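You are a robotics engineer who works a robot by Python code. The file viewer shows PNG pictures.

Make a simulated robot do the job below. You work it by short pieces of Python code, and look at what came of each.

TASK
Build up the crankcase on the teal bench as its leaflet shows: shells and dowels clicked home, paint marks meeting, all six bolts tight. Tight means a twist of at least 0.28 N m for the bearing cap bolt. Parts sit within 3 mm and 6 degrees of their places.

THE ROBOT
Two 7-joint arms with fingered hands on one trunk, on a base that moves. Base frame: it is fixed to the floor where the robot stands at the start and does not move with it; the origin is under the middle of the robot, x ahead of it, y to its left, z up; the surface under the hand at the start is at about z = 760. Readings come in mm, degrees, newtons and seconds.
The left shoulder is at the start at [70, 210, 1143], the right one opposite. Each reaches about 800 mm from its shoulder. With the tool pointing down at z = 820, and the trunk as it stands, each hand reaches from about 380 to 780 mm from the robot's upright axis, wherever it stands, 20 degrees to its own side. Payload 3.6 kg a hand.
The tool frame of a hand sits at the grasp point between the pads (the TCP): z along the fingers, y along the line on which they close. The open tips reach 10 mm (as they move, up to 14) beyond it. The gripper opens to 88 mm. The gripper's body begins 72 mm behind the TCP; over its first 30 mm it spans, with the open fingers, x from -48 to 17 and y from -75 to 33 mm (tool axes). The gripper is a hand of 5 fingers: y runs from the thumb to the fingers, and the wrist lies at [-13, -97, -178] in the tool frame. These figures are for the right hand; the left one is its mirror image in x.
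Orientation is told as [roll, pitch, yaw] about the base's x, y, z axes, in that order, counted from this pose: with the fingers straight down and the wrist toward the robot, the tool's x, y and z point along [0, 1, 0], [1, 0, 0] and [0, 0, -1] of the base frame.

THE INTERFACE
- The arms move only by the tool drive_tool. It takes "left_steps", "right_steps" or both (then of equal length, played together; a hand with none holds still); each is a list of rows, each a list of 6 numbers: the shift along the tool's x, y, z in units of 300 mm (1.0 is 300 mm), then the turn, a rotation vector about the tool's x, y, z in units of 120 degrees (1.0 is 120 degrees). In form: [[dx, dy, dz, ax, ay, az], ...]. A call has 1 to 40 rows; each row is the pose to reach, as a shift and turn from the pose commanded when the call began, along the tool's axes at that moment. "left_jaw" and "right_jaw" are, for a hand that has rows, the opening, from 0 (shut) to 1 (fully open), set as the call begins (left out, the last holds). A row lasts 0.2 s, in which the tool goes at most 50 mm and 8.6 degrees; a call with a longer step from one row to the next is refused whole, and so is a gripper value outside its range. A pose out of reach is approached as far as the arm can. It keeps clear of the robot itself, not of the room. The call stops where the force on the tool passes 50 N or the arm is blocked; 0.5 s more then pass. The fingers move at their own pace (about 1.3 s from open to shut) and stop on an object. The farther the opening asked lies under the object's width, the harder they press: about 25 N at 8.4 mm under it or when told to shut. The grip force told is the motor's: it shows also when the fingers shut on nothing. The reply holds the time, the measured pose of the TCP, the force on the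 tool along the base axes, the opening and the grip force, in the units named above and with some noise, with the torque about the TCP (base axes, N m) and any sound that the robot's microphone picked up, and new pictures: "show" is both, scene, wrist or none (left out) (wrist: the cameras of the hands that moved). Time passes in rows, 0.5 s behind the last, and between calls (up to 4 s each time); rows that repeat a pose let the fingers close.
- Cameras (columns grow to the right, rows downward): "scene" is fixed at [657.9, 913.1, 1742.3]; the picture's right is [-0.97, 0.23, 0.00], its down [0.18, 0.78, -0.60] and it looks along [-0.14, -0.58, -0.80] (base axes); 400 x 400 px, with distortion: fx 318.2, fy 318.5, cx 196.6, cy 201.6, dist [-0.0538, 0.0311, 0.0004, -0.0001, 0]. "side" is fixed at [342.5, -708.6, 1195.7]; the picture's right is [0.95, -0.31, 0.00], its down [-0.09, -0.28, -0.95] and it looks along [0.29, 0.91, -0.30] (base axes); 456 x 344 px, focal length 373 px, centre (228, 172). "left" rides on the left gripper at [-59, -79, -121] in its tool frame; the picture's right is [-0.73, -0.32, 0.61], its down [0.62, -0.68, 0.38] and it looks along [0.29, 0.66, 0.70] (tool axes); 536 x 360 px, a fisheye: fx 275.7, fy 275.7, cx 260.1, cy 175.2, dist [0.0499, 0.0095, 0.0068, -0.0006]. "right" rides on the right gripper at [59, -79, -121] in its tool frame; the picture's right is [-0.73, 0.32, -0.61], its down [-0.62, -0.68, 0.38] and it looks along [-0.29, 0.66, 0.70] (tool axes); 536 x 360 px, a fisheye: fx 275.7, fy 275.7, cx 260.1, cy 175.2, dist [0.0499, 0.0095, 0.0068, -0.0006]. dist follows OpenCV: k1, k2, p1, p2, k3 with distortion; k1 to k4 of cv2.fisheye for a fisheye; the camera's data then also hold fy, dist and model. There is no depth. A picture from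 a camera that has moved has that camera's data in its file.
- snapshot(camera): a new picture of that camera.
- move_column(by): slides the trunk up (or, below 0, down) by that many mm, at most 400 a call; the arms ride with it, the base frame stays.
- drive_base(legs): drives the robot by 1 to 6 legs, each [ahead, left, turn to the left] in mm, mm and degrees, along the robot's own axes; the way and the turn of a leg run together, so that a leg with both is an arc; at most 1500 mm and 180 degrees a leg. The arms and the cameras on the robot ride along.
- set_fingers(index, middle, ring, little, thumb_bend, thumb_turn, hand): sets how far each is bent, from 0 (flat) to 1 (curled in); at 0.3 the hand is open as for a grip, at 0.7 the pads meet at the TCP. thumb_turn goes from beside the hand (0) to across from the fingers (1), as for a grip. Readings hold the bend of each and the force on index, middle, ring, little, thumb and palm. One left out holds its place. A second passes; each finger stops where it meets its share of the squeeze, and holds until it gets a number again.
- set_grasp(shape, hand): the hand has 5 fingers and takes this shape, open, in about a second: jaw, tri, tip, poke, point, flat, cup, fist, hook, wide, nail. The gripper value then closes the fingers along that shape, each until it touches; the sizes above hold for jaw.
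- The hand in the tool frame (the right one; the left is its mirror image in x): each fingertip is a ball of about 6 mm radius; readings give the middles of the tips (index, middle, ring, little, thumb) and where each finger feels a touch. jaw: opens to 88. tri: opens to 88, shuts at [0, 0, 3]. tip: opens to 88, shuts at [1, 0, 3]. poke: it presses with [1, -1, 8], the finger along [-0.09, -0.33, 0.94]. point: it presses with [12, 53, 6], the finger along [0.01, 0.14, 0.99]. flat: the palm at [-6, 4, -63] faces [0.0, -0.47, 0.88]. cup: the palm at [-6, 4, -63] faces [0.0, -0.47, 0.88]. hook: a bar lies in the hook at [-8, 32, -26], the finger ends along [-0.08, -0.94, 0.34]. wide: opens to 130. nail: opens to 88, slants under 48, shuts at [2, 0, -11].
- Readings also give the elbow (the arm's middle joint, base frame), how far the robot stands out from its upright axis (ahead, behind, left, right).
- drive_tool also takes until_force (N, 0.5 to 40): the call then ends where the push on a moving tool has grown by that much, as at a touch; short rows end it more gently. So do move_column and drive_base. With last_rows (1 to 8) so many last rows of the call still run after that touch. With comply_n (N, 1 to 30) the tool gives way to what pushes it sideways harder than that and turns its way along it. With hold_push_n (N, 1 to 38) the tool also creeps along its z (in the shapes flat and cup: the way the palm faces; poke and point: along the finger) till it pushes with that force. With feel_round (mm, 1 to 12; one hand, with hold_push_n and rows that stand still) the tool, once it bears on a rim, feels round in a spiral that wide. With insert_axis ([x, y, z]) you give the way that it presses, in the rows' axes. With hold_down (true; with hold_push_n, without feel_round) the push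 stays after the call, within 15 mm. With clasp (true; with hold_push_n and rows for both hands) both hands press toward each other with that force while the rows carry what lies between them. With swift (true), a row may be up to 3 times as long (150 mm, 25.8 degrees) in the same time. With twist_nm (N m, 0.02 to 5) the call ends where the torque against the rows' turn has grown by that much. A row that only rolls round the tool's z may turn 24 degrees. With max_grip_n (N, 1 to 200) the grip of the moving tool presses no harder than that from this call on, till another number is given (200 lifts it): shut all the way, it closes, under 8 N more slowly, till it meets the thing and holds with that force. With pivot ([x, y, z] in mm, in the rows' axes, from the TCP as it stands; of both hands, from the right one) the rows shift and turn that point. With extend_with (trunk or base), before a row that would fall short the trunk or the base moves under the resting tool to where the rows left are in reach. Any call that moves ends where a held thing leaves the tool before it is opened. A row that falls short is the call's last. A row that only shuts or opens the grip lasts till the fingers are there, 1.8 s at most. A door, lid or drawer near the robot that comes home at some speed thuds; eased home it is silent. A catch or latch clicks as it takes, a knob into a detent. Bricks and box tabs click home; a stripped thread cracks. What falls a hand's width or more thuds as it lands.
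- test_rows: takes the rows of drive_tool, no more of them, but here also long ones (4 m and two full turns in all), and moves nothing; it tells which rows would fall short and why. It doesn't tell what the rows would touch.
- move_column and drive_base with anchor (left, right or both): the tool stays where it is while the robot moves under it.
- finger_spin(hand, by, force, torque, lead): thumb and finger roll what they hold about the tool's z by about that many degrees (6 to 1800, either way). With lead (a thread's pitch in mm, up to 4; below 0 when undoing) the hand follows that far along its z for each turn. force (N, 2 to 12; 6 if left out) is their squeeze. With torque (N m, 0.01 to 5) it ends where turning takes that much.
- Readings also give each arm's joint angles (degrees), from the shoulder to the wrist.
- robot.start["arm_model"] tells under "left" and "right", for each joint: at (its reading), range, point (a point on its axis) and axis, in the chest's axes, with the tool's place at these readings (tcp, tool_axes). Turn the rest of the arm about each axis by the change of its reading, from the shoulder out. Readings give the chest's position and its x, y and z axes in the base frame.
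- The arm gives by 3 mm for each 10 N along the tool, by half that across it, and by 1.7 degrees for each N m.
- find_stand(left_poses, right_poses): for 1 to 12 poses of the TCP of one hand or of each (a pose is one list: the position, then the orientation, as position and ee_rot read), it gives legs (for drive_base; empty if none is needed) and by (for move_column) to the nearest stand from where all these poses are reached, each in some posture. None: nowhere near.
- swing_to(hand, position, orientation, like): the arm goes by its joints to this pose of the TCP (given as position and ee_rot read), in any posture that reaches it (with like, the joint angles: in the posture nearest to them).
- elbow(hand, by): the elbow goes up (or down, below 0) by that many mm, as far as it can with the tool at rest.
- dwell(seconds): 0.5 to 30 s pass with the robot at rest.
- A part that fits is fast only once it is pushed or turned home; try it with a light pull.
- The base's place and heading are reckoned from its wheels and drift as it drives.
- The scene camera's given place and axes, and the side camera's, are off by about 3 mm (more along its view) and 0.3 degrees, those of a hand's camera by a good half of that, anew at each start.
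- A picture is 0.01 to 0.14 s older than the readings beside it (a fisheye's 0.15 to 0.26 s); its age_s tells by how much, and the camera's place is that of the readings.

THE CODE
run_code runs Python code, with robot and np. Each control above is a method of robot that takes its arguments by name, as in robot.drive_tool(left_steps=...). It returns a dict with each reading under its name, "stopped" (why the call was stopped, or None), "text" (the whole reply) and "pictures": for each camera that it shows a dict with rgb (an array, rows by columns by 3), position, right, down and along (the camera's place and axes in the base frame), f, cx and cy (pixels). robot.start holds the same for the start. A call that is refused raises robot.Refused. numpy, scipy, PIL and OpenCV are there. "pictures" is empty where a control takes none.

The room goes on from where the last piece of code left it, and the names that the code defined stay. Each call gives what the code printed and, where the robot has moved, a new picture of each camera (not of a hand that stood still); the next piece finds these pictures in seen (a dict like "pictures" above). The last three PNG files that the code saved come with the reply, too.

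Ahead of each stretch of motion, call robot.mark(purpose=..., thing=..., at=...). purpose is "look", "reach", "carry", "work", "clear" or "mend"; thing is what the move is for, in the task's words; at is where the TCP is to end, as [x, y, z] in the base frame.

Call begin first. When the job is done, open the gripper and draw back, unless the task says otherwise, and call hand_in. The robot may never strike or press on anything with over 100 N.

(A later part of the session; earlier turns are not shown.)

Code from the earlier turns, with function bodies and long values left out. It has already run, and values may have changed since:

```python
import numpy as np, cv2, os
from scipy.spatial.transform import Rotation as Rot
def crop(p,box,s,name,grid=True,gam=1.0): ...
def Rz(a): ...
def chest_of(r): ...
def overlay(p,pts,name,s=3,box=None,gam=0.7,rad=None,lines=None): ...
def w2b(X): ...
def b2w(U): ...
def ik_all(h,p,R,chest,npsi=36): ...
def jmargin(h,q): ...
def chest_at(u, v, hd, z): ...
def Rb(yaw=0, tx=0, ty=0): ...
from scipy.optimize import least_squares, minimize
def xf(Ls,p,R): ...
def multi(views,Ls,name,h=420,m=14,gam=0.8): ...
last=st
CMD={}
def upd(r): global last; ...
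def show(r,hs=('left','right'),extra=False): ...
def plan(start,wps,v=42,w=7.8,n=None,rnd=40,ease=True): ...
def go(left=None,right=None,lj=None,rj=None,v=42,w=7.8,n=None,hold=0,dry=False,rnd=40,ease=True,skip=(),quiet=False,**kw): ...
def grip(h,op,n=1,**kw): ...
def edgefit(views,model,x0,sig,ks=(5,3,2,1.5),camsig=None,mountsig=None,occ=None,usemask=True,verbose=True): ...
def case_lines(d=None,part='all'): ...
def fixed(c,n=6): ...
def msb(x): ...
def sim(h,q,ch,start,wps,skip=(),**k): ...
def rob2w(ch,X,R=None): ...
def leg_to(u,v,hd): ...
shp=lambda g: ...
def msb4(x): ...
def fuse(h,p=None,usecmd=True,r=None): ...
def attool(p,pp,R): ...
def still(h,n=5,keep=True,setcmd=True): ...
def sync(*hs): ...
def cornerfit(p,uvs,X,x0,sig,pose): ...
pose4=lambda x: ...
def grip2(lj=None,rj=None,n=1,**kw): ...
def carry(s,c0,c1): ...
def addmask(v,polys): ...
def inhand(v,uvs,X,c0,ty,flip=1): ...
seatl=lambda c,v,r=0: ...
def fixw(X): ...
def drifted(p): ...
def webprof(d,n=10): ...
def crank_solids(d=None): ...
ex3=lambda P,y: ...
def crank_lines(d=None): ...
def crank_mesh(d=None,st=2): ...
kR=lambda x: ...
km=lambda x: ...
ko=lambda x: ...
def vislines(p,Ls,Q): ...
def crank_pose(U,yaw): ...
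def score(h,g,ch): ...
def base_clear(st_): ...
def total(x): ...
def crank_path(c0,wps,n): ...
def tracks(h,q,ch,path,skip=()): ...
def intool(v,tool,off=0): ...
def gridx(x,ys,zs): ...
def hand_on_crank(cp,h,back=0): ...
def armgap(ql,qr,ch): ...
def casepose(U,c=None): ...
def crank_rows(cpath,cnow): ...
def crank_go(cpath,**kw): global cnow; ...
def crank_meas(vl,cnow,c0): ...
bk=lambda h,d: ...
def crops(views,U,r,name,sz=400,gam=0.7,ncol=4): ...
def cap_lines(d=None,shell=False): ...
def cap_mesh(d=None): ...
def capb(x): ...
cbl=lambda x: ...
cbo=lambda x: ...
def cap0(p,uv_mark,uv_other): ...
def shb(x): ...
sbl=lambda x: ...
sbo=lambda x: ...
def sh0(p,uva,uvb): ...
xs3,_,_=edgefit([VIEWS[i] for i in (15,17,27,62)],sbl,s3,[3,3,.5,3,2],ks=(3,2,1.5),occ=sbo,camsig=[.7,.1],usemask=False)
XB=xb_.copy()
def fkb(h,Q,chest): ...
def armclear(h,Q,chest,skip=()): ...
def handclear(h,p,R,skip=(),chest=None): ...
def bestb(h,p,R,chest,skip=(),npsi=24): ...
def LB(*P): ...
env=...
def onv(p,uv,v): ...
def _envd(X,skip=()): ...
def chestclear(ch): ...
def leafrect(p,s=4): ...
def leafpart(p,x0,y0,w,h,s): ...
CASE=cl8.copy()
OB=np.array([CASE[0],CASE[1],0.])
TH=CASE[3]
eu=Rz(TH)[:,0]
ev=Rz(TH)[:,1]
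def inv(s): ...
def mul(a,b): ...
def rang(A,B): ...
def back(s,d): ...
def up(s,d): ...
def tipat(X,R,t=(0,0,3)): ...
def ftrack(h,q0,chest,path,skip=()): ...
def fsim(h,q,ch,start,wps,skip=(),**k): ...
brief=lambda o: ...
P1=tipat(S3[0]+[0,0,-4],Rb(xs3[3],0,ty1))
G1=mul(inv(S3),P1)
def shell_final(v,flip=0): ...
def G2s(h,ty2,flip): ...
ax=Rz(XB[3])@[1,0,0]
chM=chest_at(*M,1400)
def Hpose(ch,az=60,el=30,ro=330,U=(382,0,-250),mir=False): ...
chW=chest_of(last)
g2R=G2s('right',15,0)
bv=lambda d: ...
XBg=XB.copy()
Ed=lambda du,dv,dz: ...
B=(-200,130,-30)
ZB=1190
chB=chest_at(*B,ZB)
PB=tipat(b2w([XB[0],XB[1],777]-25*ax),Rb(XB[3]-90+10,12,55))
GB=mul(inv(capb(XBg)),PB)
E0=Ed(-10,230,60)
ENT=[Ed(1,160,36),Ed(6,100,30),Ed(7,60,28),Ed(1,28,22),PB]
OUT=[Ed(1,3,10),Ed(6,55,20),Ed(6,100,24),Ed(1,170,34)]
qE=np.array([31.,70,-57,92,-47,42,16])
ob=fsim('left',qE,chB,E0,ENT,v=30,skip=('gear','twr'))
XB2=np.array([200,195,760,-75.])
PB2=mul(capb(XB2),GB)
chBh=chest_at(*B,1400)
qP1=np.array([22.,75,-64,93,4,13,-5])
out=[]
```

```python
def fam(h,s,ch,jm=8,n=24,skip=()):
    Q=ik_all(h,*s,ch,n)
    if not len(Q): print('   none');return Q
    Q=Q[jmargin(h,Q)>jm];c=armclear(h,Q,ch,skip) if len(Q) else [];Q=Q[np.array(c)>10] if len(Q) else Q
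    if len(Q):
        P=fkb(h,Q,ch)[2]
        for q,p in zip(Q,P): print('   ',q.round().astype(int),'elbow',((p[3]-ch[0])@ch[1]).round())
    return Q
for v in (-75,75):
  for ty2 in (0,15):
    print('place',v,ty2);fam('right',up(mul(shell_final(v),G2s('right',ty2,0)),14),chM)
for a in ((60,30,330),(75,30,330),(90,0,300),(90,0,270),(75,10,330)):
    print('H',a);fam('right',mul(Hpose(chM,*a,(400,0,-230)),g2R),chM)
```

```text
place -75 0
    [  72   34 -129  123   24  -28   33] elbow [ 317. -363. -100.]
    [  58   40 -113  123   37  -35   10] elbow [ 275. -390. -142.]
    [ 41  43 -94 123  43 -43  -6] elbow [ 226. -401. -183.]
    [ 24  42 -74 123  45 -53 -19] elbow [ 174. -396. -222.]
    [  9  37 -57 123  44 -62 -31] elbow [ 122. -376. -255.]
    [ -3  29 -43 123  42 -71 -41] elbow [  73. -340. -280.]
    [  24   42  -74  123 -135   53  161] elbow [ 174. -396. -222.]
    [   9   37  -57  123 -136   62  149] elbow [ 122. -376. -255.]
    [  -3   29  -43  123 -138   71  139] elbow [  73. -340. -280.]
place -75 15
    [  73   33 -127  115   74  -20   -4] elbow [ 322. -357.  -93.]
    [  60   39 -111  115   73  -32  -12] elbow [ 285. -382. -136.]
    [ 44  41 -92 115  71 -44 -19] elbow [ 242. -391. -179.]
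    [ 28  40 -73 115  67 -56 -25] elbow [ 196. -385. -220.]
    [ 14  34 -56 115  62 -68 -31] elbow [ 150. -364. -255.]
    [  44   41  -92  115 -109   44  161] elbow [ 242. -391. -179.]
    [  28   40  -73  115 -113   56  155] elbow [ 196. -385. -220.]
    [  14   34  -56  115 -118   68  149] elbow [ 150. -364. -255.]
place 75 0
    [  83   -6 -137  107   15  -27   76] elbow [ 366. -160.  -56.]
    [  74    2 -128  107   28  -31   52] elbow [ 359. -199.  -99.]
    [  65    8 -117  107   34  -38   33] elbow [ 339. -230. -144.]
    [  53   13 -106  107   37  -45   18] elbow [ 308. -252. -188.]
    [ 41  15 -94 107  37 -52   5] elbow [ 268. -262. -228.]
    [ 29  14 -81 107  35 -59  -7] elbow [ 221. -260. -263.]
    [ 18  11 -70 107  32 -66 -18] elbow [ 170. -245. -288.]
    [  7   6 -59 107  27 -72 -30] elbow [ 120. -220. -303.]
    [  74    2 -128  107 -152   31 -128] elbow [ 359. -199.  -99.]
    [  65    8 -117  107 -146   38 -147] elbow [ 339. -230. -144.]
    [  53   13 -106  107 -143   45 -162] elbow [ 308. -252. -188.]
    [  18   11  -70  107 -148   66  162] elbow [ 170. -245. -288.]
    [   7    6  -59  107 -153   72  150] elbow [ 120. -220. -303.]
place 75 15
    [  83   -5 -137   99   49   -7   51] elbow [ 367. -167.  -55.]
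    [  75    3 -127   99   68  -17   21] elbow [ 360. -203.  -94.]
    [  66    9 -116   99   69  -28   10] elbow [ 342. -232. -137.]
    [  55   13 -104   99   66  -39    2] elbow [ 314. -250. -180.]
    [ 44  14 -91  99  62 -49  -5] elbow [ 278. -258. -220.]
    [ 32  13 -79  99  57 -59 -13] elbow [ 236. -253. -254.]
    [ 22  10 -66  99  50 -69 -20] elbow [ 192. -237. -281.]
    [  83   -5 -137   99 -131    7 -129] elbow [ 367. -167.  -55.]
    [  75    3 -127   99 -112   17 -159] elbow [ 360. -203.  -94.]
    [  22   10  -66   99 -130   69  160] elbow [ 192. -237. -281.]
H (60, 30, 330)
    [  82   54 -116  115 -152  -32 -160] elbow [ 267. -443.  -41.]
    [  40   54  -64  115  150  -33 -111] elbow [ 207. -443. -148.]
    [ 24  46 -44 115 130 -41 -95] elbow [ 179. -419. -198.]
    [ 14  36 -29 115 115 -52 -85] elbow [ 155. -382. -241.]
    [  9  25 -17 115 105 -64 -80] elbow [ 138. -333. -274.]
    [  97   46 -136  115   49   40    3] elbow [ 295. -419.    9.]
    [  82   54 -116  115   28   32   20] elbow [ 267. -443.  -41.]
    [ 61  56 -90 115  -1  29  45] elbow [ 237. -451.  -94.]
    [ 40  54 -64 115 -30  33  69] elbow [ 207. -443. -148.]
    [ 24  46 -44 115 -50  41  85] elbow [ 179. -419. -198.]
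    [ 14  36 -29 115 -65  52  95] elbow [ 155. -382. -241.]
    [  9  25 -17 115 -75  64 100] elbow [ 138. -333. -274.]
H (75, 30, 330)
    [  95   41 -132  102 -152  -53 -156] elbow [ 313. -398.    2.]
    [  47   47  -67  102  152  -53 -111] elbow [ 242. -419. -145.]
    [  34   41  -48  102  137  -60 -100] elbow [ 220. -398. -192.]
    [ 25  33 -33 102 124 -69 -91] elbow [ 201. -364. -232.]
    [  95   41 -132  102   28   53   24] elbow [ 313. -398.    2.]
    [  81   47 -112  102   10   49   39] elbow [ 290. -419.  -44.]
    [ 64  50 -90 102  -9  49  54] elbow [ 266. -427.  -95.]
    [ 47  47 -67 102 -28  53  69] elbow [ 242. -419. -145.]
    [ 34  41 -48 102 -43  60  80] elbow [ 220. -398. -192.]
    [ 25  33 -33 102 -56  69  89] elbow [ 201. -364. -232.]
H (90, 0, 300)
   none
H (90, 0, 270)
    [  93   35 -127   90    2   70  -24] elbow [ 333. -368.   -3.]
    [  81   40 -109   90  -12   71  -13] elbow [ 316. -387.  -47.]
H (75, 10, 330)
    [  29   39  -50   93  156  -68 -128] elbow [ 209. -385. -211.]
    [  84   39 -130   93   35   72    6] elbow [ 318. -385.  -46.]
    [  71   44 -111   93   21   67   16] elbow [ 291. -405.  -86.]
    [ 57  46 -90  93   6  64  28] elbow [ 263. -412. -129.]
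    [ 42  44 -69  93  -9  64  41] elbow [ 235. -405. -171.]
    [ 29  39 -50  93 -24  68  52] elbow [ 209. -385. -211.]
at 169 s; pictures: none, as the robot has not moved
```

```python
JW=np.array([1.2,1.2,1,1,.6,1,.5])
def near_ik(h,s,ch,q0,skip=(),jm=12,cm_=20,n=72):
    Q=ik_all(h,*s,ch,n)
    if not len(Q): return None
    m=np.minimum(jmargin(h,Q),Q[:,3]-12);c=armclear(h,Q,ch,skip)
    cost=np.linalg.norm((Q-q0)*JW,axis=1)+8*np.maximum(0,jm-m)+1.0*np.maximum(0,25-m)+4*np.maximum(0,cm_-c)
    return Q[cost.argmin()]
def jw(h,q0,s0,s1,ch,like=None,k=8,straight=0.0,skip=()):
    q0=np.array(q0,float);q1=near_ik(h,s1,ch,q0 if like is None else np.array(like,float),skip)
    t=np.linspace(0,1,k+1);p,R,_=fkb(h,q0+(q1-q0)*t[:,None],ch)
    e0=Rot.from_matrix(s0[1]@R[0].T).as_rotvec();e1=Rot.from_matrix(s1[1]@R[-1].T).as_rotvec();W=[]
    for i in range(1,k+1):
        a=t[i];pp=p[i]+(1-a)*(s0[0]-p[0])+a*(s1[0]-p[-1]);pp=(1-straight)*pp+straight*((1-a)*s0[0]+a*s1[0])
        W.append((pp,Rot.from_rotvec((1-a)*e0+a*e1).as_matrix()@R[i]))
    W[-1]=s1
    return W
def chain(h,q,ch,s,steps,skip=(),**k):
    # steps: poses (straight) or ('j',pose[,like[,straight]]) (by the joints); gives waypoints and the simulated result
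    W=[];q0=np.array(q,float);s0=s
    for st_ in steps:
        if isinstance(st_[0],str): w=jw(h,q,s,st_[1],ch,st_[2] if len(st_)>2 else None,straight=st_[3] if len(st_)>3 else 0,skip=skip)
        else: w=[st_]
        q=ftrack(h,q,ch,plan(s,w,rnd=10),skip)['Q'][-1];s=w[-1];W+=w
    o=fsim(h,q0,ch,s0,W,skip,**k);o['W']=W;return o
brief=lambda o:{k:(v.astype(int).tolist() if k=='q' else float(v)) for k,v in o.items() if k not in('Q','end','W')}
out=[]
for az in (60,75):
  for el in (10,30,45):
    for ro in (300,315,330,345):
        U=(400,0,-235);H=Hpose(chBh,az,el,ro,U);h1=mul(H,G1)
        o1=chain('left',qP1,chBh,up(P1,210),[(b2w([320,200,1100]),P1[1]),('j',h1)])
        HM=Hpose(chM,az,el,ro,U);h2=mul(HM,g2R);RW=back(mul(Hpose(chW,az,el,ro,U),g2R),110)
        o2=chain('right',last['right_joint angles'],chW,CMD['right'],[up(CMD['right'],30),('j',RW,[60,50,-90,110,0,35,30])])
        o3=fsim('right',o2['q'],chM,back(h2,110),[h2]);gap=armgap(o1['q'],o3['q'],chM)
        F=mul(shell_final(0),g2R);o4=chain('right',o3['q'],chM,h2,[back(h2,35),('j',up(F,70)),up(F,14)])
        out.append((min(o1['jm'],o3['jm'],o4['jm']),(az,el,ro),round(gap),o1['n'],o2['n'],o4['n'],o1['q'],o1['jm'],o1['hc'],o2['jm'],o3['q'],o4['q'],o3['hc']))
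out.sort(key=lambda a:-a[0])
for o in out[:14]: print(o)
```

```text
(20, (75, 45, 330), 54, 23, 28, 10, array([ -9.,  26., -29., 117., 143., -14., -49.]), 20, 73, 7, array([ 53.,  46., -67., 106., 135., -53., -86.]), array([  58.,   25., -108.,  108.,   67.,  -35.,   -1.]), 155)
(14, (75, 45, 315), 51, 23, 27, 11, array([ 10.,  39., -61., 113.,  63.,  37.,  30.]), 20, 73, 7, array([ 60.,  44., -72., 103., 134., -60., -95.]), array([  60.,   25., -111.,  108.,   67.,  -33.,    0.]), 152)
(10, (60, 30, 330), 58, 21, 24, 12, array([ 13.,  44., -46., 115., 146., -15., -45.]), 18, 73, 7, array([  34.,   52.,  -58.,  115.,  144.,  -35., -107.]), array([  65.,   23., -116.,  108.,   68.,  -28.,    4.]), 167)
(8, (60, 10, 330), 49, 18, 24, 14, array([ 41.,  55., -75., 123., 134.,   2., -36.]), 19, 73, 7, array([  84.,   43., -133.,  105.,   49.,   62.,  -13.]), array([  67.,   22., -119.,  108.,   67.,  -26.,    6.]), 152)
(8, (60, 10, 345), 50, 18, 25, 14, array([  76.,   54., -107.,  123.,  156.,    5.,  -34.]), 8, 74, 7, array([  76.,   44., -128.,  105.,   54.,   65.,   -6.]), array([  68.,   21., -119.,  108.,   67.,  -26.,    7.]), 152)
(8, (75, 45, 300), 51, 23, 28, 12, array([  8.,  33., -62., 106.,  56.,  51.,  24.]), 20, 54, 6, array([  64.,   41.,  -74.,  102.,  129.,  -67., -101.]), array([  57.,   26., -107.,  108.,   67.,  -35.,   -2.]), 156)
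(4, (60, 30, 345), 51, 21, 25, 12, array([ 37.,  52., -69., 115., 149., -13., -28.]), 15, 68, 3, array([  92.,   47., -136.,  116.,   62.,   44.,   -0.]), array([  69.,   21., -121.,  108.,   67.,  -24.,    8.]), 147)
(4, (75, 10, 300), 48, 18, 25, 16, array([ 10.,  43., -58., 119.,  64.,  27.,  -6.]), 20, 73, 3, array([  39.,   41.,  -56.,   97.,  143.,  -70., -141.]), array([  52.,   27., -101.,  108.,   66.,  -40.,   -5.]), 118)
(3, (60, 10, 315), 53, 18, 23, 14, array([  9.,  42., -42., 119., 136., -12., -61.]), 20, 73, 3, array([  91.,   42., -139.,  107.,   46.,   58.,  -20.]), array([  66.,   22., -118.,  108.,   67.,  -27.,    5.]), 158)
(3, (75, 10, 315), 52, 18, 26, 16, array([  2.,  40., -43., 126., 126.,   8., -60.]), 18, 73, 1, array([  32.,   38.,  -50.,   94.,  147.,  -71., -133.]), array([ 50.,  27., -99., 108.,  66., -42.,  -6.]), 108)
(3, (75, 30, 345), 53, 21, 27, 12, array([ 26.,  52., -63., 124., 161.,   7., -46.]), 3, 74, 4, array([  95.,   40., -138.,  104.,   44.,   56.,   21.]), array([  76.,   16., -130.,  108.,   63.,  -16.,   19.]), 145)
(2, (60, 45, 345), 50, 23, 27, 10, array([ 20.,  44., -52., 109., 153., -24., -30.]), 11, 59, 1, array([ 100.,   48., -135.,  121.,   61.,   26.,   12.]), array([  74.,   18., -127.,  108.,   65.,  -19.,   15.]), 146)
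(2, (75, 30, 330), 53, 21, 27, 12, array([  2.,  40., -41., 123., 132.,   1., -40.]), 19, 73, 2, array([ 100.,   36., -142.,  102.,   38.,   58.,   16.]), array([  77.,   15., -131.,  108.,   62.,  -15.,   20.]), 137)
(1, (60, 10, 300), 51, 18, 23, 15, array([ -5.,  25., -25., 113., 135., -31., -79.]), 20, 72, 1, array([  98.,   41., -142.,  110.,   42.,   51.,  -27.]), array([  67.,   22., -119.,  108.,   67.,  -26.,    6.]), 164)
at 169 s; pictures: none, as the robot has not moved
```

```python
HA=(75,45,330,(400,0,-235))
RW=back(mul(Hpose(chW,*HA),g2R),110)
oR=chain('right',last['right_joint angles'],chW,CMD['right'],[up(CMD['right'],30),('j',RW,[45,55,-60,120,130,-45,-85])]);print(brief(oR))
h2=mul(Hpose(chM,*HA),g2R);o3=fsim('right',oR['q'],chM,back(h2,110),[h2]);print(brief(o3))
F=mul(shell_final(0),g2R);print(brief(chain('right',o3['q'],chM,h2,[back(h2,35),('j',up(F,70)),up(F,14)])))
print('right at B',w2b(carry(RW,chW,chB)[0]).round(),handclear('right',*carry(RW,chW,chB)),armclear('right',oR['Q'][-1:],chB))
L0=carry(E0,chB,chW)
for like in ([31,70,-57,92,-47,42,16],[63,73,-99,92,-26,35,2],[13,62,-30,92,-63,51,25]):
    oL=chain('left',last['left_joint angles'],chW,CMD['left'],[up(CMD['left'],35),('j',L0,like)]);print(brief(oL))
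    ob=fsim('left',oL['q'],chB,E0,ENT,v=30,skip=('gear','twr'));print('    ',brief(ob))
    oc=fsim('left',ob['q'],chB,PB,OUT+[(b2w([330,170,825]),PB[1]),up(PB2,40),PB2],v=30,skip=('gear','twr'));print('    ',brief(oc))
    print('   ',[w2b(w[0]).round().astype(int).tolist() for w in oL['W']])
```

```text
{'q': [71, 59, -76, 108, 153, -58, -89], 'jm': 7.0, 'c': 189.0, 'hc': 66.0, 'err': 0.7, 'n': 14.0}
{'q': [64, 48, -82, 106, 147, -47, -95], 'jm': 12.0, 'c': 156.0, 'hc': 155.0, 'err': 0.4, 'n': 5.0}
{'q': [77, 15, -131, 108, 62, -15, 21], 'jm': 13.0, 'c': 120.0, 'hc': 14.0, 'err': 0.9, 'n': 11.0}
right at B [ 107. -145. 1056.] (np.float64(136.7867705454919), 'crk2') [207.05169386]
{'q': [20, 67, -41, 92, -56, 46, 22], 'jm': 12.0, 'c': 106.0, 'hc': 71.0, 'err': 0.8, 'n': 24.0}
     {'q': [42, 28, -56, 63, -78, 42, 33], 'jm': 35.0, 'c': 21.0, 'hc': 22.0, 'err': 0.8, 'n': 10.0}
     {'q': [-19, 82, -35, 109, -32, 36, -20], 'jm': 30.0, 'c': 21.0, 'hc': 11.0, 'err': 0.6, 'n': 17.0}
    [[22, 116, 1020], [78, 100, 1034], [134, 110, 1050], [181, 142, 1065], [213, 189, 1075], [230, 245, 1078], [230, 306, 1073], [217, 372, 1062], [190, 444, 1048]]
{'q': [45, 72, -76, 92, -37, 38, 10], 'jm': 12.0, 'c': 106.0, 'hc': 71.0, 'err': 0.7, 'n': 22.0}
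     {'q': [55, 33, -84, 63, -50, 31, 24], 'jm': 44.0, 'c': 21.0, 'hc': 22.0, 'err': 0.4, 'n': 10.0}
     {'q': [22, 85, -80, 109, -21, 33, -28], 'jm': 30.0, 'c': 21.0, 'hc': 11.0, 'err': 0.5, 'n': 17.0}
    [[22, 116, 1020], [75, 123, 1020], [124, 145, 1023], [167, 180, 1030], [199, 223, 1037], [218, 273, 1043], [223, 327, 1048], [214, 384, 1049], [190, 444, 1048]]
{'q': [11, 61, -26, 92, -66, 53, 26], 'jm': 12.0, 'c': 106.0, 'hc': 70.0, 'err': 0.8, 'n': 26.0}
     {'q': [37, 25, -45, 63, -88, 48, 34], 'jm': 28.0, 'c': 19.0, 'hc': 22.0, 'err': 0.2, 'n': 10.0}
     {'q': [-37, 74, -10, 109, -48, 42, -8], 'jm': 17.0, 'c': 21.0, 'hc': 11.0, 'err': 0.6, 'n': 17.0}
    [[22, 116, 1020], [81, 79, 1049], [142, 80, 1082], [192, 112, 1108], [225, 162, 1122], [239, 221, 1120], [237, 287, 1104], [220, 360, 1077], [190, 444, 1048]]
at 169 s; pictures: none, as the robot has not moved
```

```python
robot.mark(purpose='reach',thing='blue bearing cap',at=[float(x) for x in PB[0]])
oL=chain('left',last['left_joint angles'],chW,CMD['left'],[up(CMD['left'],35),('j',L0,[63,73,-99,92,-26,35,2])])
upd(robot.set_grasp(shape='tri',hand='left'))
go(left=oL['W'],right=oR['W'],lj=0.5,quiet=True);show(last)
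print(oL['q'],oR['q'])
```

```text
t 175.3 stopped: None
left pos [ 551.1  771.7 1049.2] bench [ 188.7  443.6 1049.2] rot [54.7, 12.1, -107.0] F [0.1, -0.1, -0.3] T [-0.01, 0.0, -0.01] w 43.2 gf 0.0 ff [0.0, 0.0, 0.0, 0.1, 0.1, 0.1] 
   q [47.5, 72.9, -78.7, 93.8, -37.2, 36.8, 10.5] clear 155.0 table
right pos [ 551.5  385.8 1265.7] bench [ 106.2   66.6 1265.7] rot [-11.5, -37.7, 126.7] F [-0.6, -0.4, -0.3] T [0.0, 0.01, 0.0] w 43.9 gf 0.0 ff [0.1, 0.1, 0.0, 0.0, 0.0, 0.0] 
   q [69.5, 59.5, -74.2, 109.0, 151.6, -58.4, -88.5] clear 234.0 self
   left joints allow a turn about the tool's z of : [120.0, -210.0]
   right joints allow a turn about the tool's z of : [50.0, -60.0]
[ 45.  72. -76.  92. -37.  38.  10.] [ 71.  59. -76. 108. 153. -58. -89.]
at 175 s; pictures: scene, right, left, side
```

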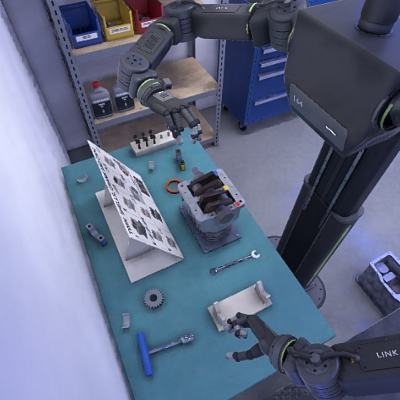

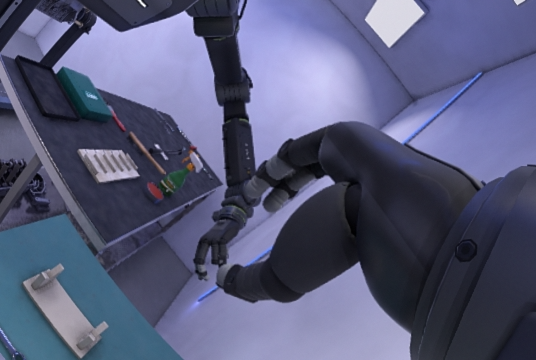

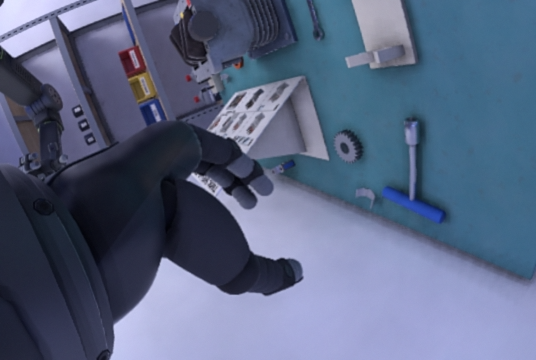

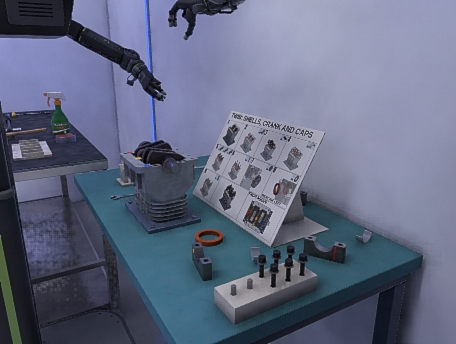

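```python
leg=leg_to(*B);print(leg)
x0,y0,h0=last['robot x, y, heading'];hl=mul(inv(chest_of(last)),CMD['left']);mn=[]
for t in np.linspace(0.05,1,12):
    a=np.radians(leg[2]*t);d=np.array([[np.sin(a),np.cos(a)-1],[1-np.cos(a),np.sin(a)]])/a@np.array(leg[:2])*t
    ch=(np.r_[np.array([x0,y0])+Rz(h0)[:2,:2]@d,1400],Rz(h0+leg[2]*t));mn.append(round(handclear('left',*mul(ch,hl))[0]))
print(mn)
r=upd(robot.drive_base(legs=[leg]));print(r['stopped'],r['robot x, y, heading'])
vl=still('left',6);sync('right');show(last)
overlay(vl,None,'a.png',2.2,lines=env[:6]+env[-1:]+cbl(XB)+sbl(xs3)+xf(case_lines(None,'all'),CASE[:3],Rz(CASE[3])))
```

```text
[103.07780275820049, 4.822532746682358, -30.205709400660965]
[167, 187, 207, 187, 168, 149, 131, 110, 90, 72, 55, 39]
None [241.9, 380.3, -17.5]
t 178.5 stopped: None
left pos [ 794.7  509.3 1048.8] bench [ 370.3  135.  1048.8] rot [54.8, 12.1, -136.9] F [-0.2, -0.9, 0.1] T [-0.02, -0.02, -0.04] w 43.2 gf 0.0 ff [0.1, 0.1, 0.0, 0.0, 0.1, 0.1] 
   q [47.5, 72.9, -78.7, 93.9, -37.2, 36.8, 10.5] clear 41.0 wall
right pos [ 599.3  177.  1266.2] bench [ 108.1 -147.6 1266.2] rot [-11.3, -37.7, 96.6] F [-0.6, 0.1, -0.8] T [0.03, -0.02, -0.03] w 43.9 gf 0.0 ff [0.0, 0.1, 0.1, 0.1, 0.0, 0.1] 
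   q [69.5, 59.5, -74.2, 109.0, 151.6, -58.4, -88.5] clear 234.0 self
   left_mean force : [0.06, -0.12, 0.29]
   right_mean force : [-0.09, -0.01, -0.11]
   _dw : True
at 179 s; pictures: scene, right, left, side, a.png
```

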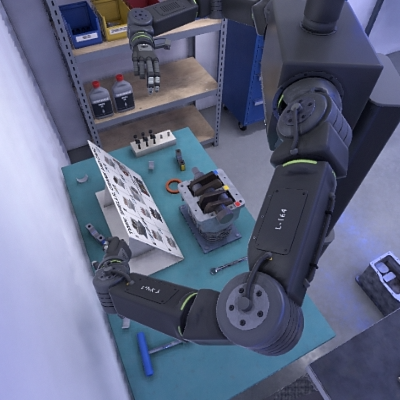

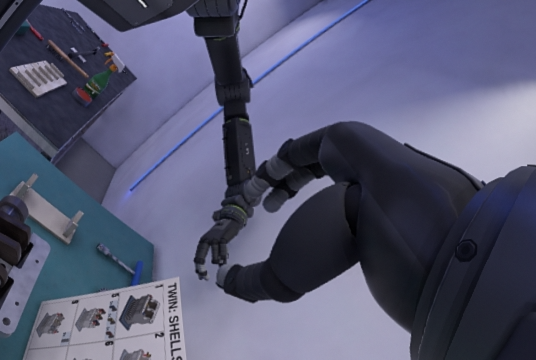

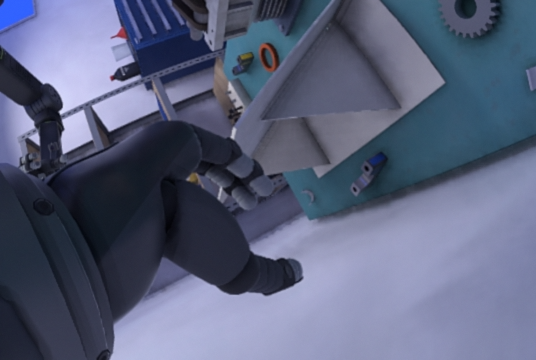

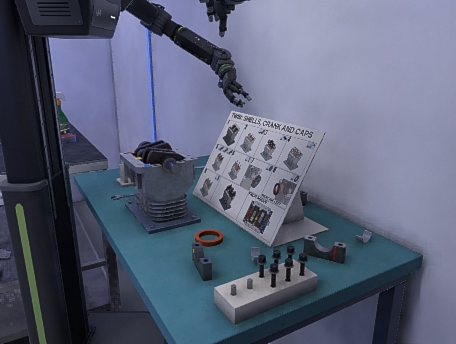

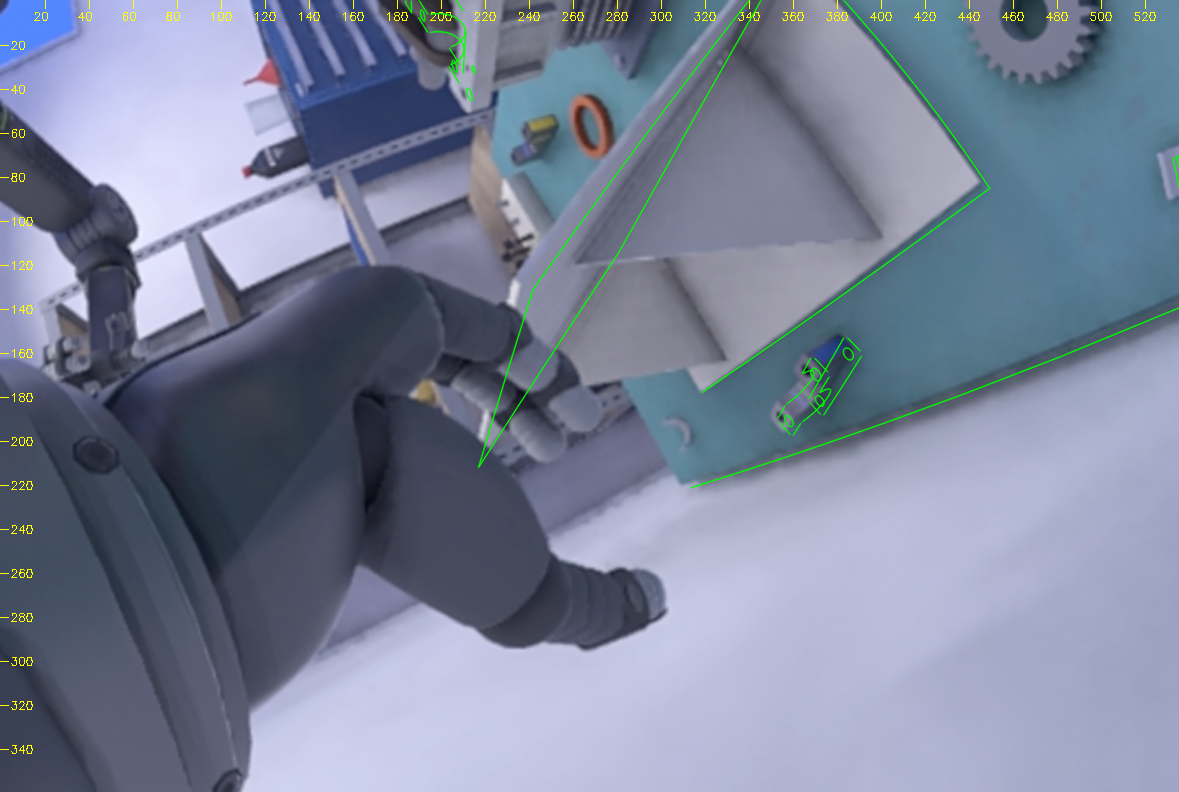

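```python
r=upd(robot.move_column(by=ZB-last['chest position'][2]));print(r['stopped'])
vl2=still('left',6);sync('right');show(last)
xbn,_,_=edgefit([vl,vl2],cbl,XB+[-2,0,0,0],[5,6,.5,1],ks=(6,4,3,2),occ=cbo,camsig=[.6,.1])
print(xbn-XB)
overlay(vl2,None,'a.png',2.2,lines=env[:6]+env[-1:]+cbl(xbn)+sbl(xs3))
multi([vl,vl2],cbl(xbn),'b.png',h=400)
```

```text
None
t 182.1 stopped: None
left pos [793.7 510.1 838.5] bench [369.5 136.  838.5] rot [54.8, 12.1, -136.9] F [1.3, 0.5, 0.4] T [-0.01, 0.03, 0.02] w 43.2 gf 0.0 ff [0.0, 0.0, 0.0, 0.0, 0.0, 0.1] 
   q [47.7, 72.8, -79.0, 93.7, -36.9, 36.8, 10.3] clear 40.0 wall
right pos [ 600.2  176.9 1054.8] bench [ 109.  -147.9 1054.8] rot [-11.3, -37.7, 96.5] F [-0.5, 0.9, 0.2] T [-0.02, -0.01, 0.01] w 43.9 gf 0.0 ff [0.0, 0.0, 0.0, 0.0, 0.0, 0.0] 
   q [69.2, 59.4, -74.0, 108.9, 151.4, -58.5, -88.5] clear 136.0 crk2
   left_mean force : [-0.07, -0.18, -0.27]
   right_mean force : [0.29, -0.24, -0.23]
   _dw : True
fit [ 386.11 -122.32  760.35  -69.58] sd [0.74 1.58 0.46 0.36] [(108, 0.16), (68, 0.42)]
[-4.86471006 -5.53480963  0.14588886 -0.13381548]
at 182 s; pictures: scene, right, left, side, a.png, b.png
```

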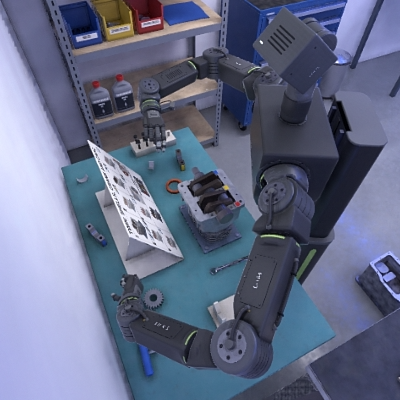

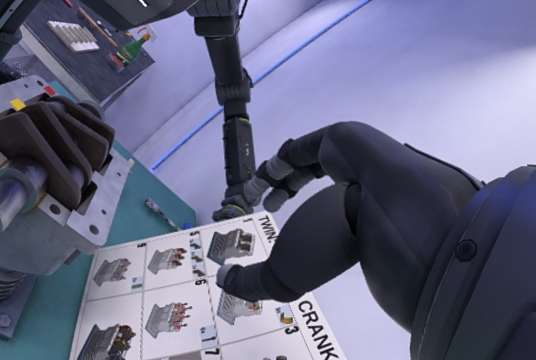

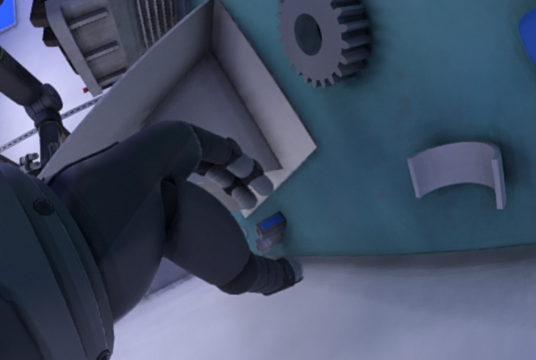

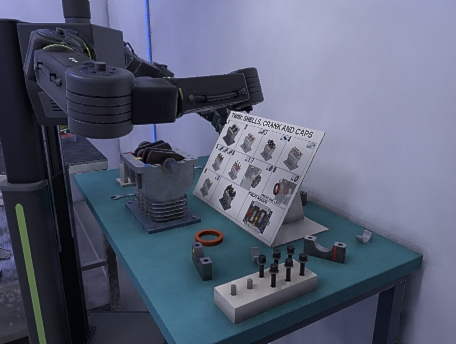

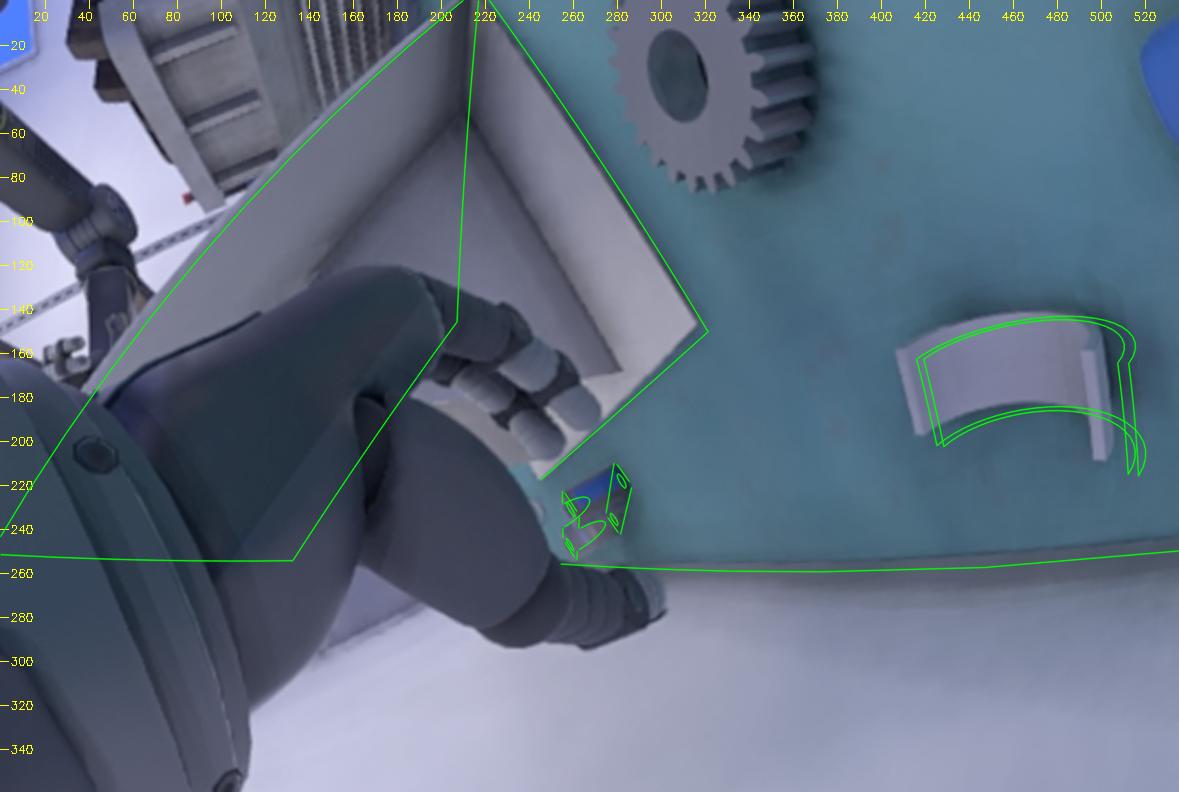

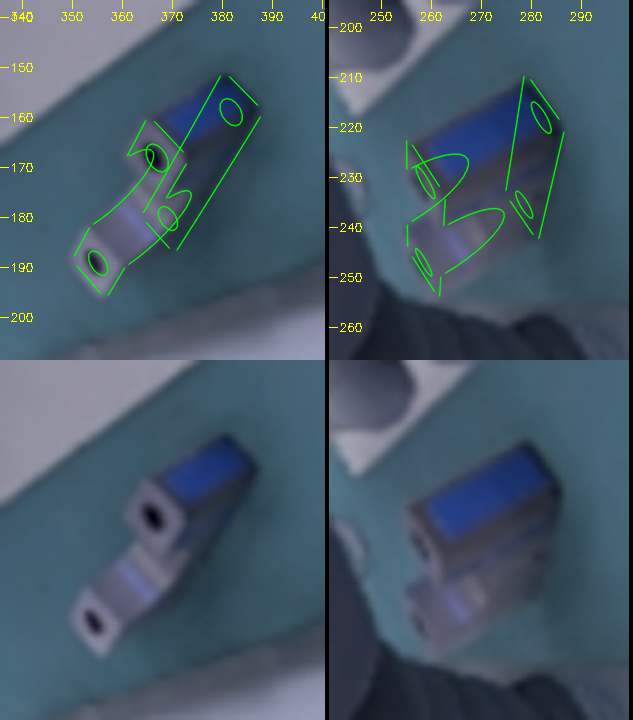

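```python
xsn,_,_=edgefit([vl2],sbl,xs3+[-2.5,-4,0,0,0],[3,3,.5,2,2],ks=(8,5,3,2),occ=sbo);print(xsn-xs3)
def reframe(old,new,w=300.):
    # old: bench coords known; new: the same points as measured now (present bench frame)
    global OB,TH,eu,ev,CASE
    old=np.array(old)[:,:2];new=np.array(new)[:,:2]
    f=lambda x:np.r_[(old@Rz(x[2])[:2,:2].T+x[:2]-new).ravel(),x[2]/.3]
    x=least_squares(f,np.zeros(3)).x;print('frame shift',x.round(2),f(x).round(1))
    OB=b2w([x[0],x[1],0]);TH=TH+x[2];eu=Rz(TH)[:,0];ev=Rz(TH)[:,1];CASE=np.array([OB[0],OB[1],CASE[2],TH])
reframe([XB,xs3],[xbn,xsn])
PB=tipat(b2w([XB[0],XB[1],777]-25*ax),Rb(XB[3]-90+10,12,55));GB=mul(inv(capb(XBg)),PB)
ENT=[Ed(1,160,36),Ed(6,100,30),Ed(7,60,28)]
o=fsim('left',last['left_joint angles'],chest_of(last),CMD['left'],ENT+[Ed(1,28,22),PB],v=30,skip=('gear','twr'));print(brief(o))
Tc=inv(capb(XB))
for s in (Ed(7,60,28),Ed(4,44,25),Ed(1,28,22),Ed(.5,14,11),PB):
    print([ (lambda x:[round(x[0]),round(x[1]),round(38.5-x[2])])(mul(Tc,(s[0]+s[1]@np.array(t),s[1]))[0]) for t in last['left_fingertips']])
```

```text
fit [ 390.75  208.71  760.05 -110.22    1.93] sd [0.11 0.26 0.38 0.29 0.55] [(92, 0.4)]
[-3.38918352 -4.97734308 -0.11024392  0.16611632  1.71805436]
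Traceback (most recent call last):
  File "code134", line 9, in <module>
    reframe([XB,xs3],[xbn,xsn])
    ~~~~~~~^^^^^^^^^^^^^^^^^^^^
  File "code134", line 5, in reframe
    old=np.array(old)[:,:2];new=np.array(new)[:,:2]
        ~~~~~~~~^^^^^
ValueError: setting an array element with a sequence. The requested array has an inhomogeneous shape after 1 dimensions. The detected shape was (2,) + inhomogeneous part.
at 182 s; pictures: none, as the robot has not moved
```

```python
reframe([XB[:2],xs3[:2]],[xbn[:2],xsn[:2]])
PB=tipat(b2w([XB[0],XB[1],777]-25*ax),Rb(XB[3]-90+10,12,55));GB=mul(inv(capb(XBg)),PB)
ENT=[Ed(1,160,36),Ed(6,100,30),Ed(7,60,28)]
o=fsim('left',last['left_joint angles'],chest_of(last),CMD['left'],ENT+[Ed(1,28,22),PB],v=30,skip=('gear','twr'));print(brief(o))
Tc=inv(capb(XB))
for s in (Ed(7,60,28),Ed(4,44,25),Ed(1,28,22),Ed(.5,14,11),PB):
    print([ (lambda x:[round(x[0]),round(x[1]),round(38.5-x[2])])(mul(Tc,(s[0]+s[1]@np.array(t),s[1]))[0]) for t in last['left_fingertips']])
```

```text
frame shift [-4.25 -4.21 -0.15] [ 0.3  0.3 -0.3 -0.3 -0.5]
{'q': [56, 33, -86, 64, -48, 29, 24], 'jm': 45.0, 'c': 21.0, 'hc': 22.0, 'err': 0.4, 'n': 10.0}
[[-78, -1, 34], [-69, 0, 45], [-106, -19, 91], [-105, -18, 101], [-83, -55, 51]]
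[[-64, 7, 31], [-55, 9, 42], [-92, -11, 88], [-91, -10, 98], [-70, -46, 48]]
[[-51, 16, 28], [-41, 17, 39], [-78, -2, 85], [-77, -2, 95], [-56, -38, 45]]
[[-38, 21, 17], [-28, 23, 28], [-65, 3, 74], [-64, 4, 84], [-43, -33, 34]]
[[-25, 26, 6], [-15, 28, 17], [-52, 9, 63], [-51, 9, 73], [-30, -27, 23]]
at 182 s; pictures: none, as the robot has not moved
```

```python
PB=tipat(b2w([XB[0],XB[1],781]-29*ax),Rb(XB[3]-90+10,12,55))
r=go(left=[Ed(1,160,34),Ed(6,100,26),Ed(5,56,24)],v=30,until_force=8,quiet=True);print(r['stopped'])
vl=still('left',6);show(last,['left'])
xbn,_,_=edgefit([vl],cbl,XB,[3,3,.7,1],ks=(5,3,2),occ=cbo);print(xbn-XB)
overlay(vl,None,'a.png',2.2,lines=env[:6]+env[-1:]+vislines(vl,cbl(xbn),cbo(xbn)))
s1=fixed('scene');crop(s1,(60,170,190,360),6,'b.png',gam=.7)
```

```text
None
t 190.1 stopped: None
left pos [839.3 344.  806.2] bench [382.7 -30.8 806.2] rot [54.8, 12.1, -136.9] F [0.4, -0.7, 0.9] T [-0.02, 0.01, 0.02] w 43.2 gf 0.0 ff [0.0, 0.1, 0.0, 0.1, 0.0, 0.1] 
   q [57.4, 45.4, -86.9, 78.1, -49.4, 28.3, 26.8] clear 15.0 sup1
   left_mean force : [0.03, 0.16, 0.16]
   right_mean force : [0.08, -0.23, 0.01]
   _dw : True
fit [ 391.48 -117.65  760.55  -69.56] sd [0.26 1.18 0.39 0.48] [(63, 0.38)]
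[ 0.51234936 -0.86473826  0.34703735 -0.1158714 ]
at 190 s; pictures: scene, left, side, a.png, b.png
```

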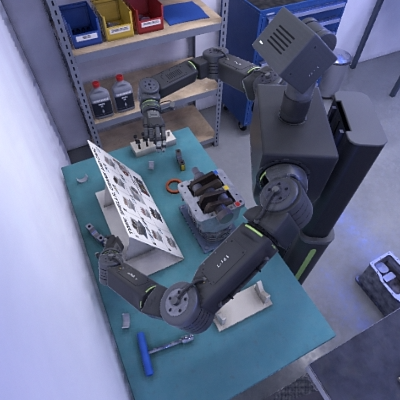

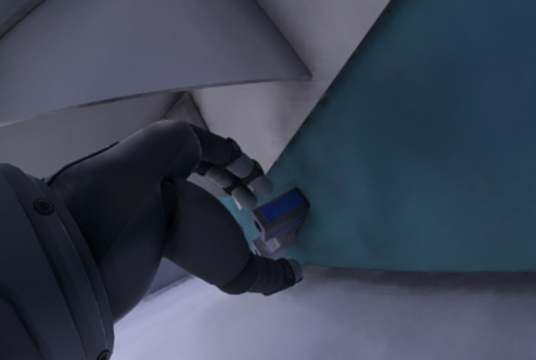

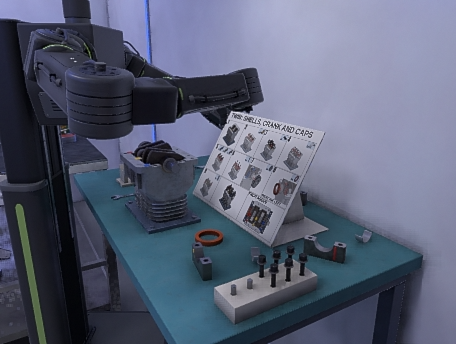

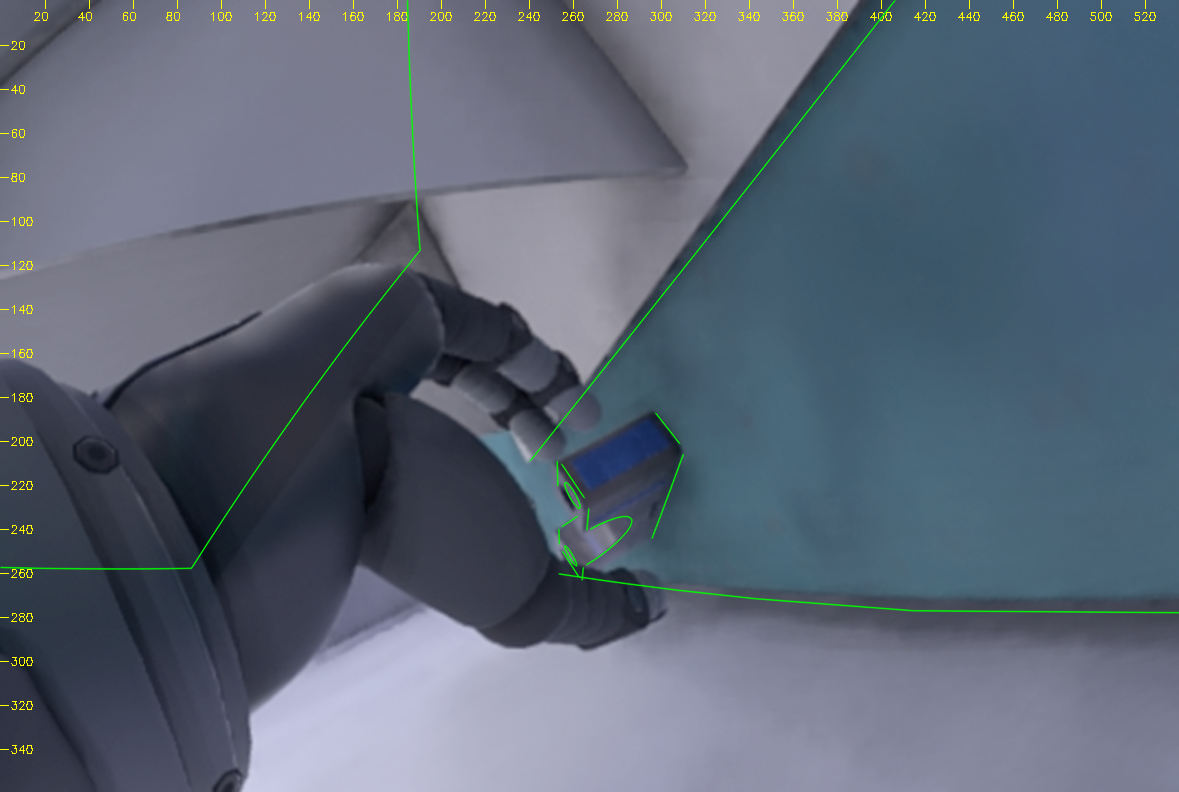

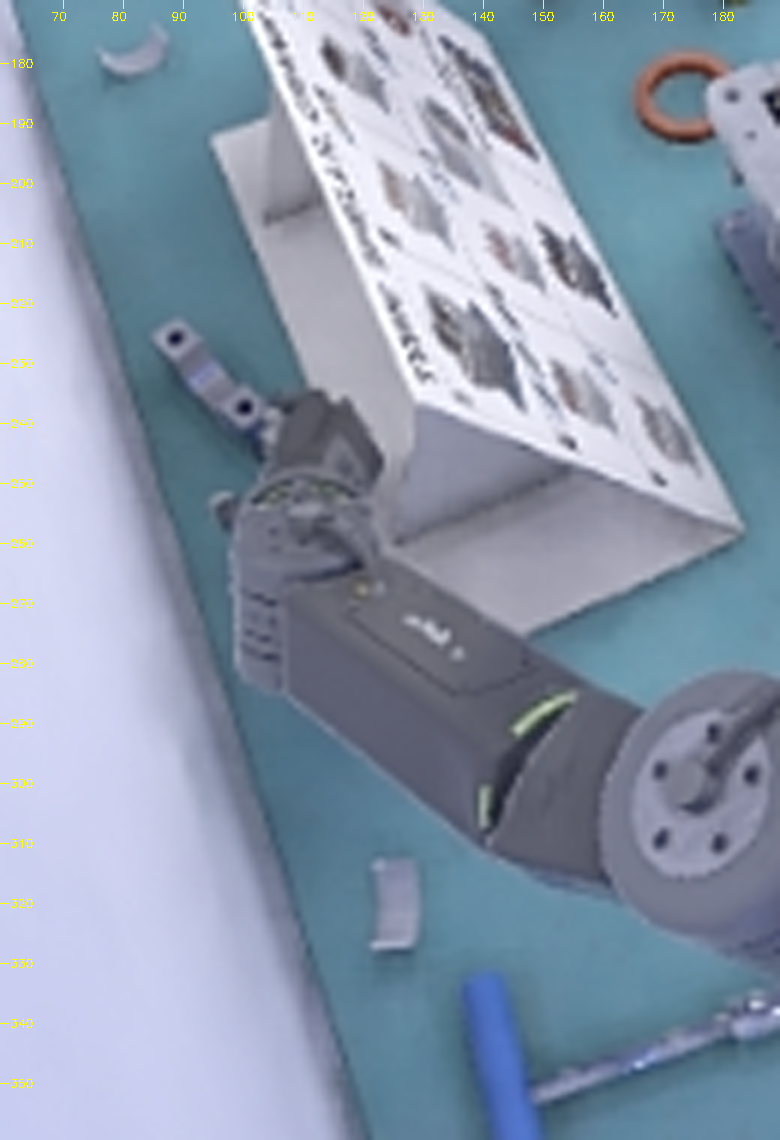

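```python
PB=(PB[0]+bv([1,-.5,0]),PB[1])
W=[Ed(-2,30,21),Ed(-3,12,9),PB]
o=fsim('left',last['left_joint angles'],chest_of(last),CMD['left'],W,v=8,skip=('gear','twr'));print(brief(o))
Tc=inv(capb(xbn))
for s in W: print([ (lambda x:[round(x[0]),round(x[1]),round(38.5-x[2])])(mul(Tc,(s[0]+s[1]@np.array(t),s[1]))[0]) for t in last['left_fingertips']])
if o['hc']>10:
    r=go(left=W,v=14,until_force=6,rnd=10,quiet=True);print(r['stopped'])
    if not r['stopped']: grip('left',0.0,max_grip_n=200)
    vl=still('left',6,setcmd=False);show(last,['left'],True)
    crop(vl,(120,80,400,330),4,'a.png',gam=.6)
```

```text
{'q': [56, 33, -86, 65, -49, 29, 25], 'jm': 52.0, 'c': 26.0, 'hc': 18.0, 'err': 0.2, 'n': 10.0}
[[-58, 17, 30], [-48, 19, 41], [-85, 0, 88], [-84, 0, 98], [-63, -36, 47]]
[[-41, 24, 18], [-32, 26, 29], [-68, 7, 76], [-68, 7, 86], [-46, -29, 35]]
[[-29, 26, 9], [-19, 28, 20], [-56, 8, 67], [-55, 9, 77], [-34, -28, 26]]
None
t 196.0 stopped: None
left pos [849.3 285.4 782.6] bench [380.  -90.2 782.6] rot [55.4, 11.9, -137.6] F [-1.0, -1.4, 2.6] T [-0.11, 0.06, -0.03] w 9.9 gf 25.3 ff [13.2, 13.2, 0.1, 0.1, 25.4, 0.0] 
   q [56.2, 34.0, -85.7, 66.6, -49.1, 28.6, 24.5] clear 24.0 sup1
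   tips [[-8.9, 10.2, 4.0], [8.8, 8.9, 2.6], [20.9, -6.5, -53.0], [30.8, -7.1, -58.5], [1.0, -17.5, 2.3]] bend [0.66, 0.68, 1.0, 1.0, 0.6, 1.0]
   left_mean force : [-0.36, -0.08, 0.64]
   left_touch : [[-8.7, 7.2, 4.2], [8.4, 5.9, 2.8], None, None, [0.8, -14.3, 1.5]]
   right_mean force : [-0.01, 0.04, 0.18]
   left joints allow a turn about the tool's z of : [170.0, -130.0]
t 196.5 stopped: None
left pos [849.  286.7 782. ] bench [380.  -88.8 782. ] rot [55.2, 11.9, -137.5] F [-0.3, -1.1, 0.8] T [-0.02, 0.07, -0.06] w 10.3 gf 24.9 ff [11.6, 13.7, 0.0, 0.0, 24.4, 0.1] 
   q [56.2, 34.0, -85.7, 66.5, -49.1, 28.7, 24.5] clear 25.0 sup1
   tips [[-5.0, 9.9, 3.6], [6.5, 9.8, 3.1], [21.0, -4.8, -55.5], [30.8, -5.1, -59.9], [1.0, -17.5, 2.3]] bend [0.66, 0.67, 1.0, 1.0, 0.6, 1.0]
   left_mean force : [-0.21, -0.29, 1.11]
   left_touch : [[-6.3, 6.8, 3.7], [6.4, 6.7, 3.6], None, None, [0.5, -14.2, 1.5]]
   right_mean force : [0.32, -0.1, 0.17]
   _dw : True
at 196 s; pictures: scene, left, side, a.png
```

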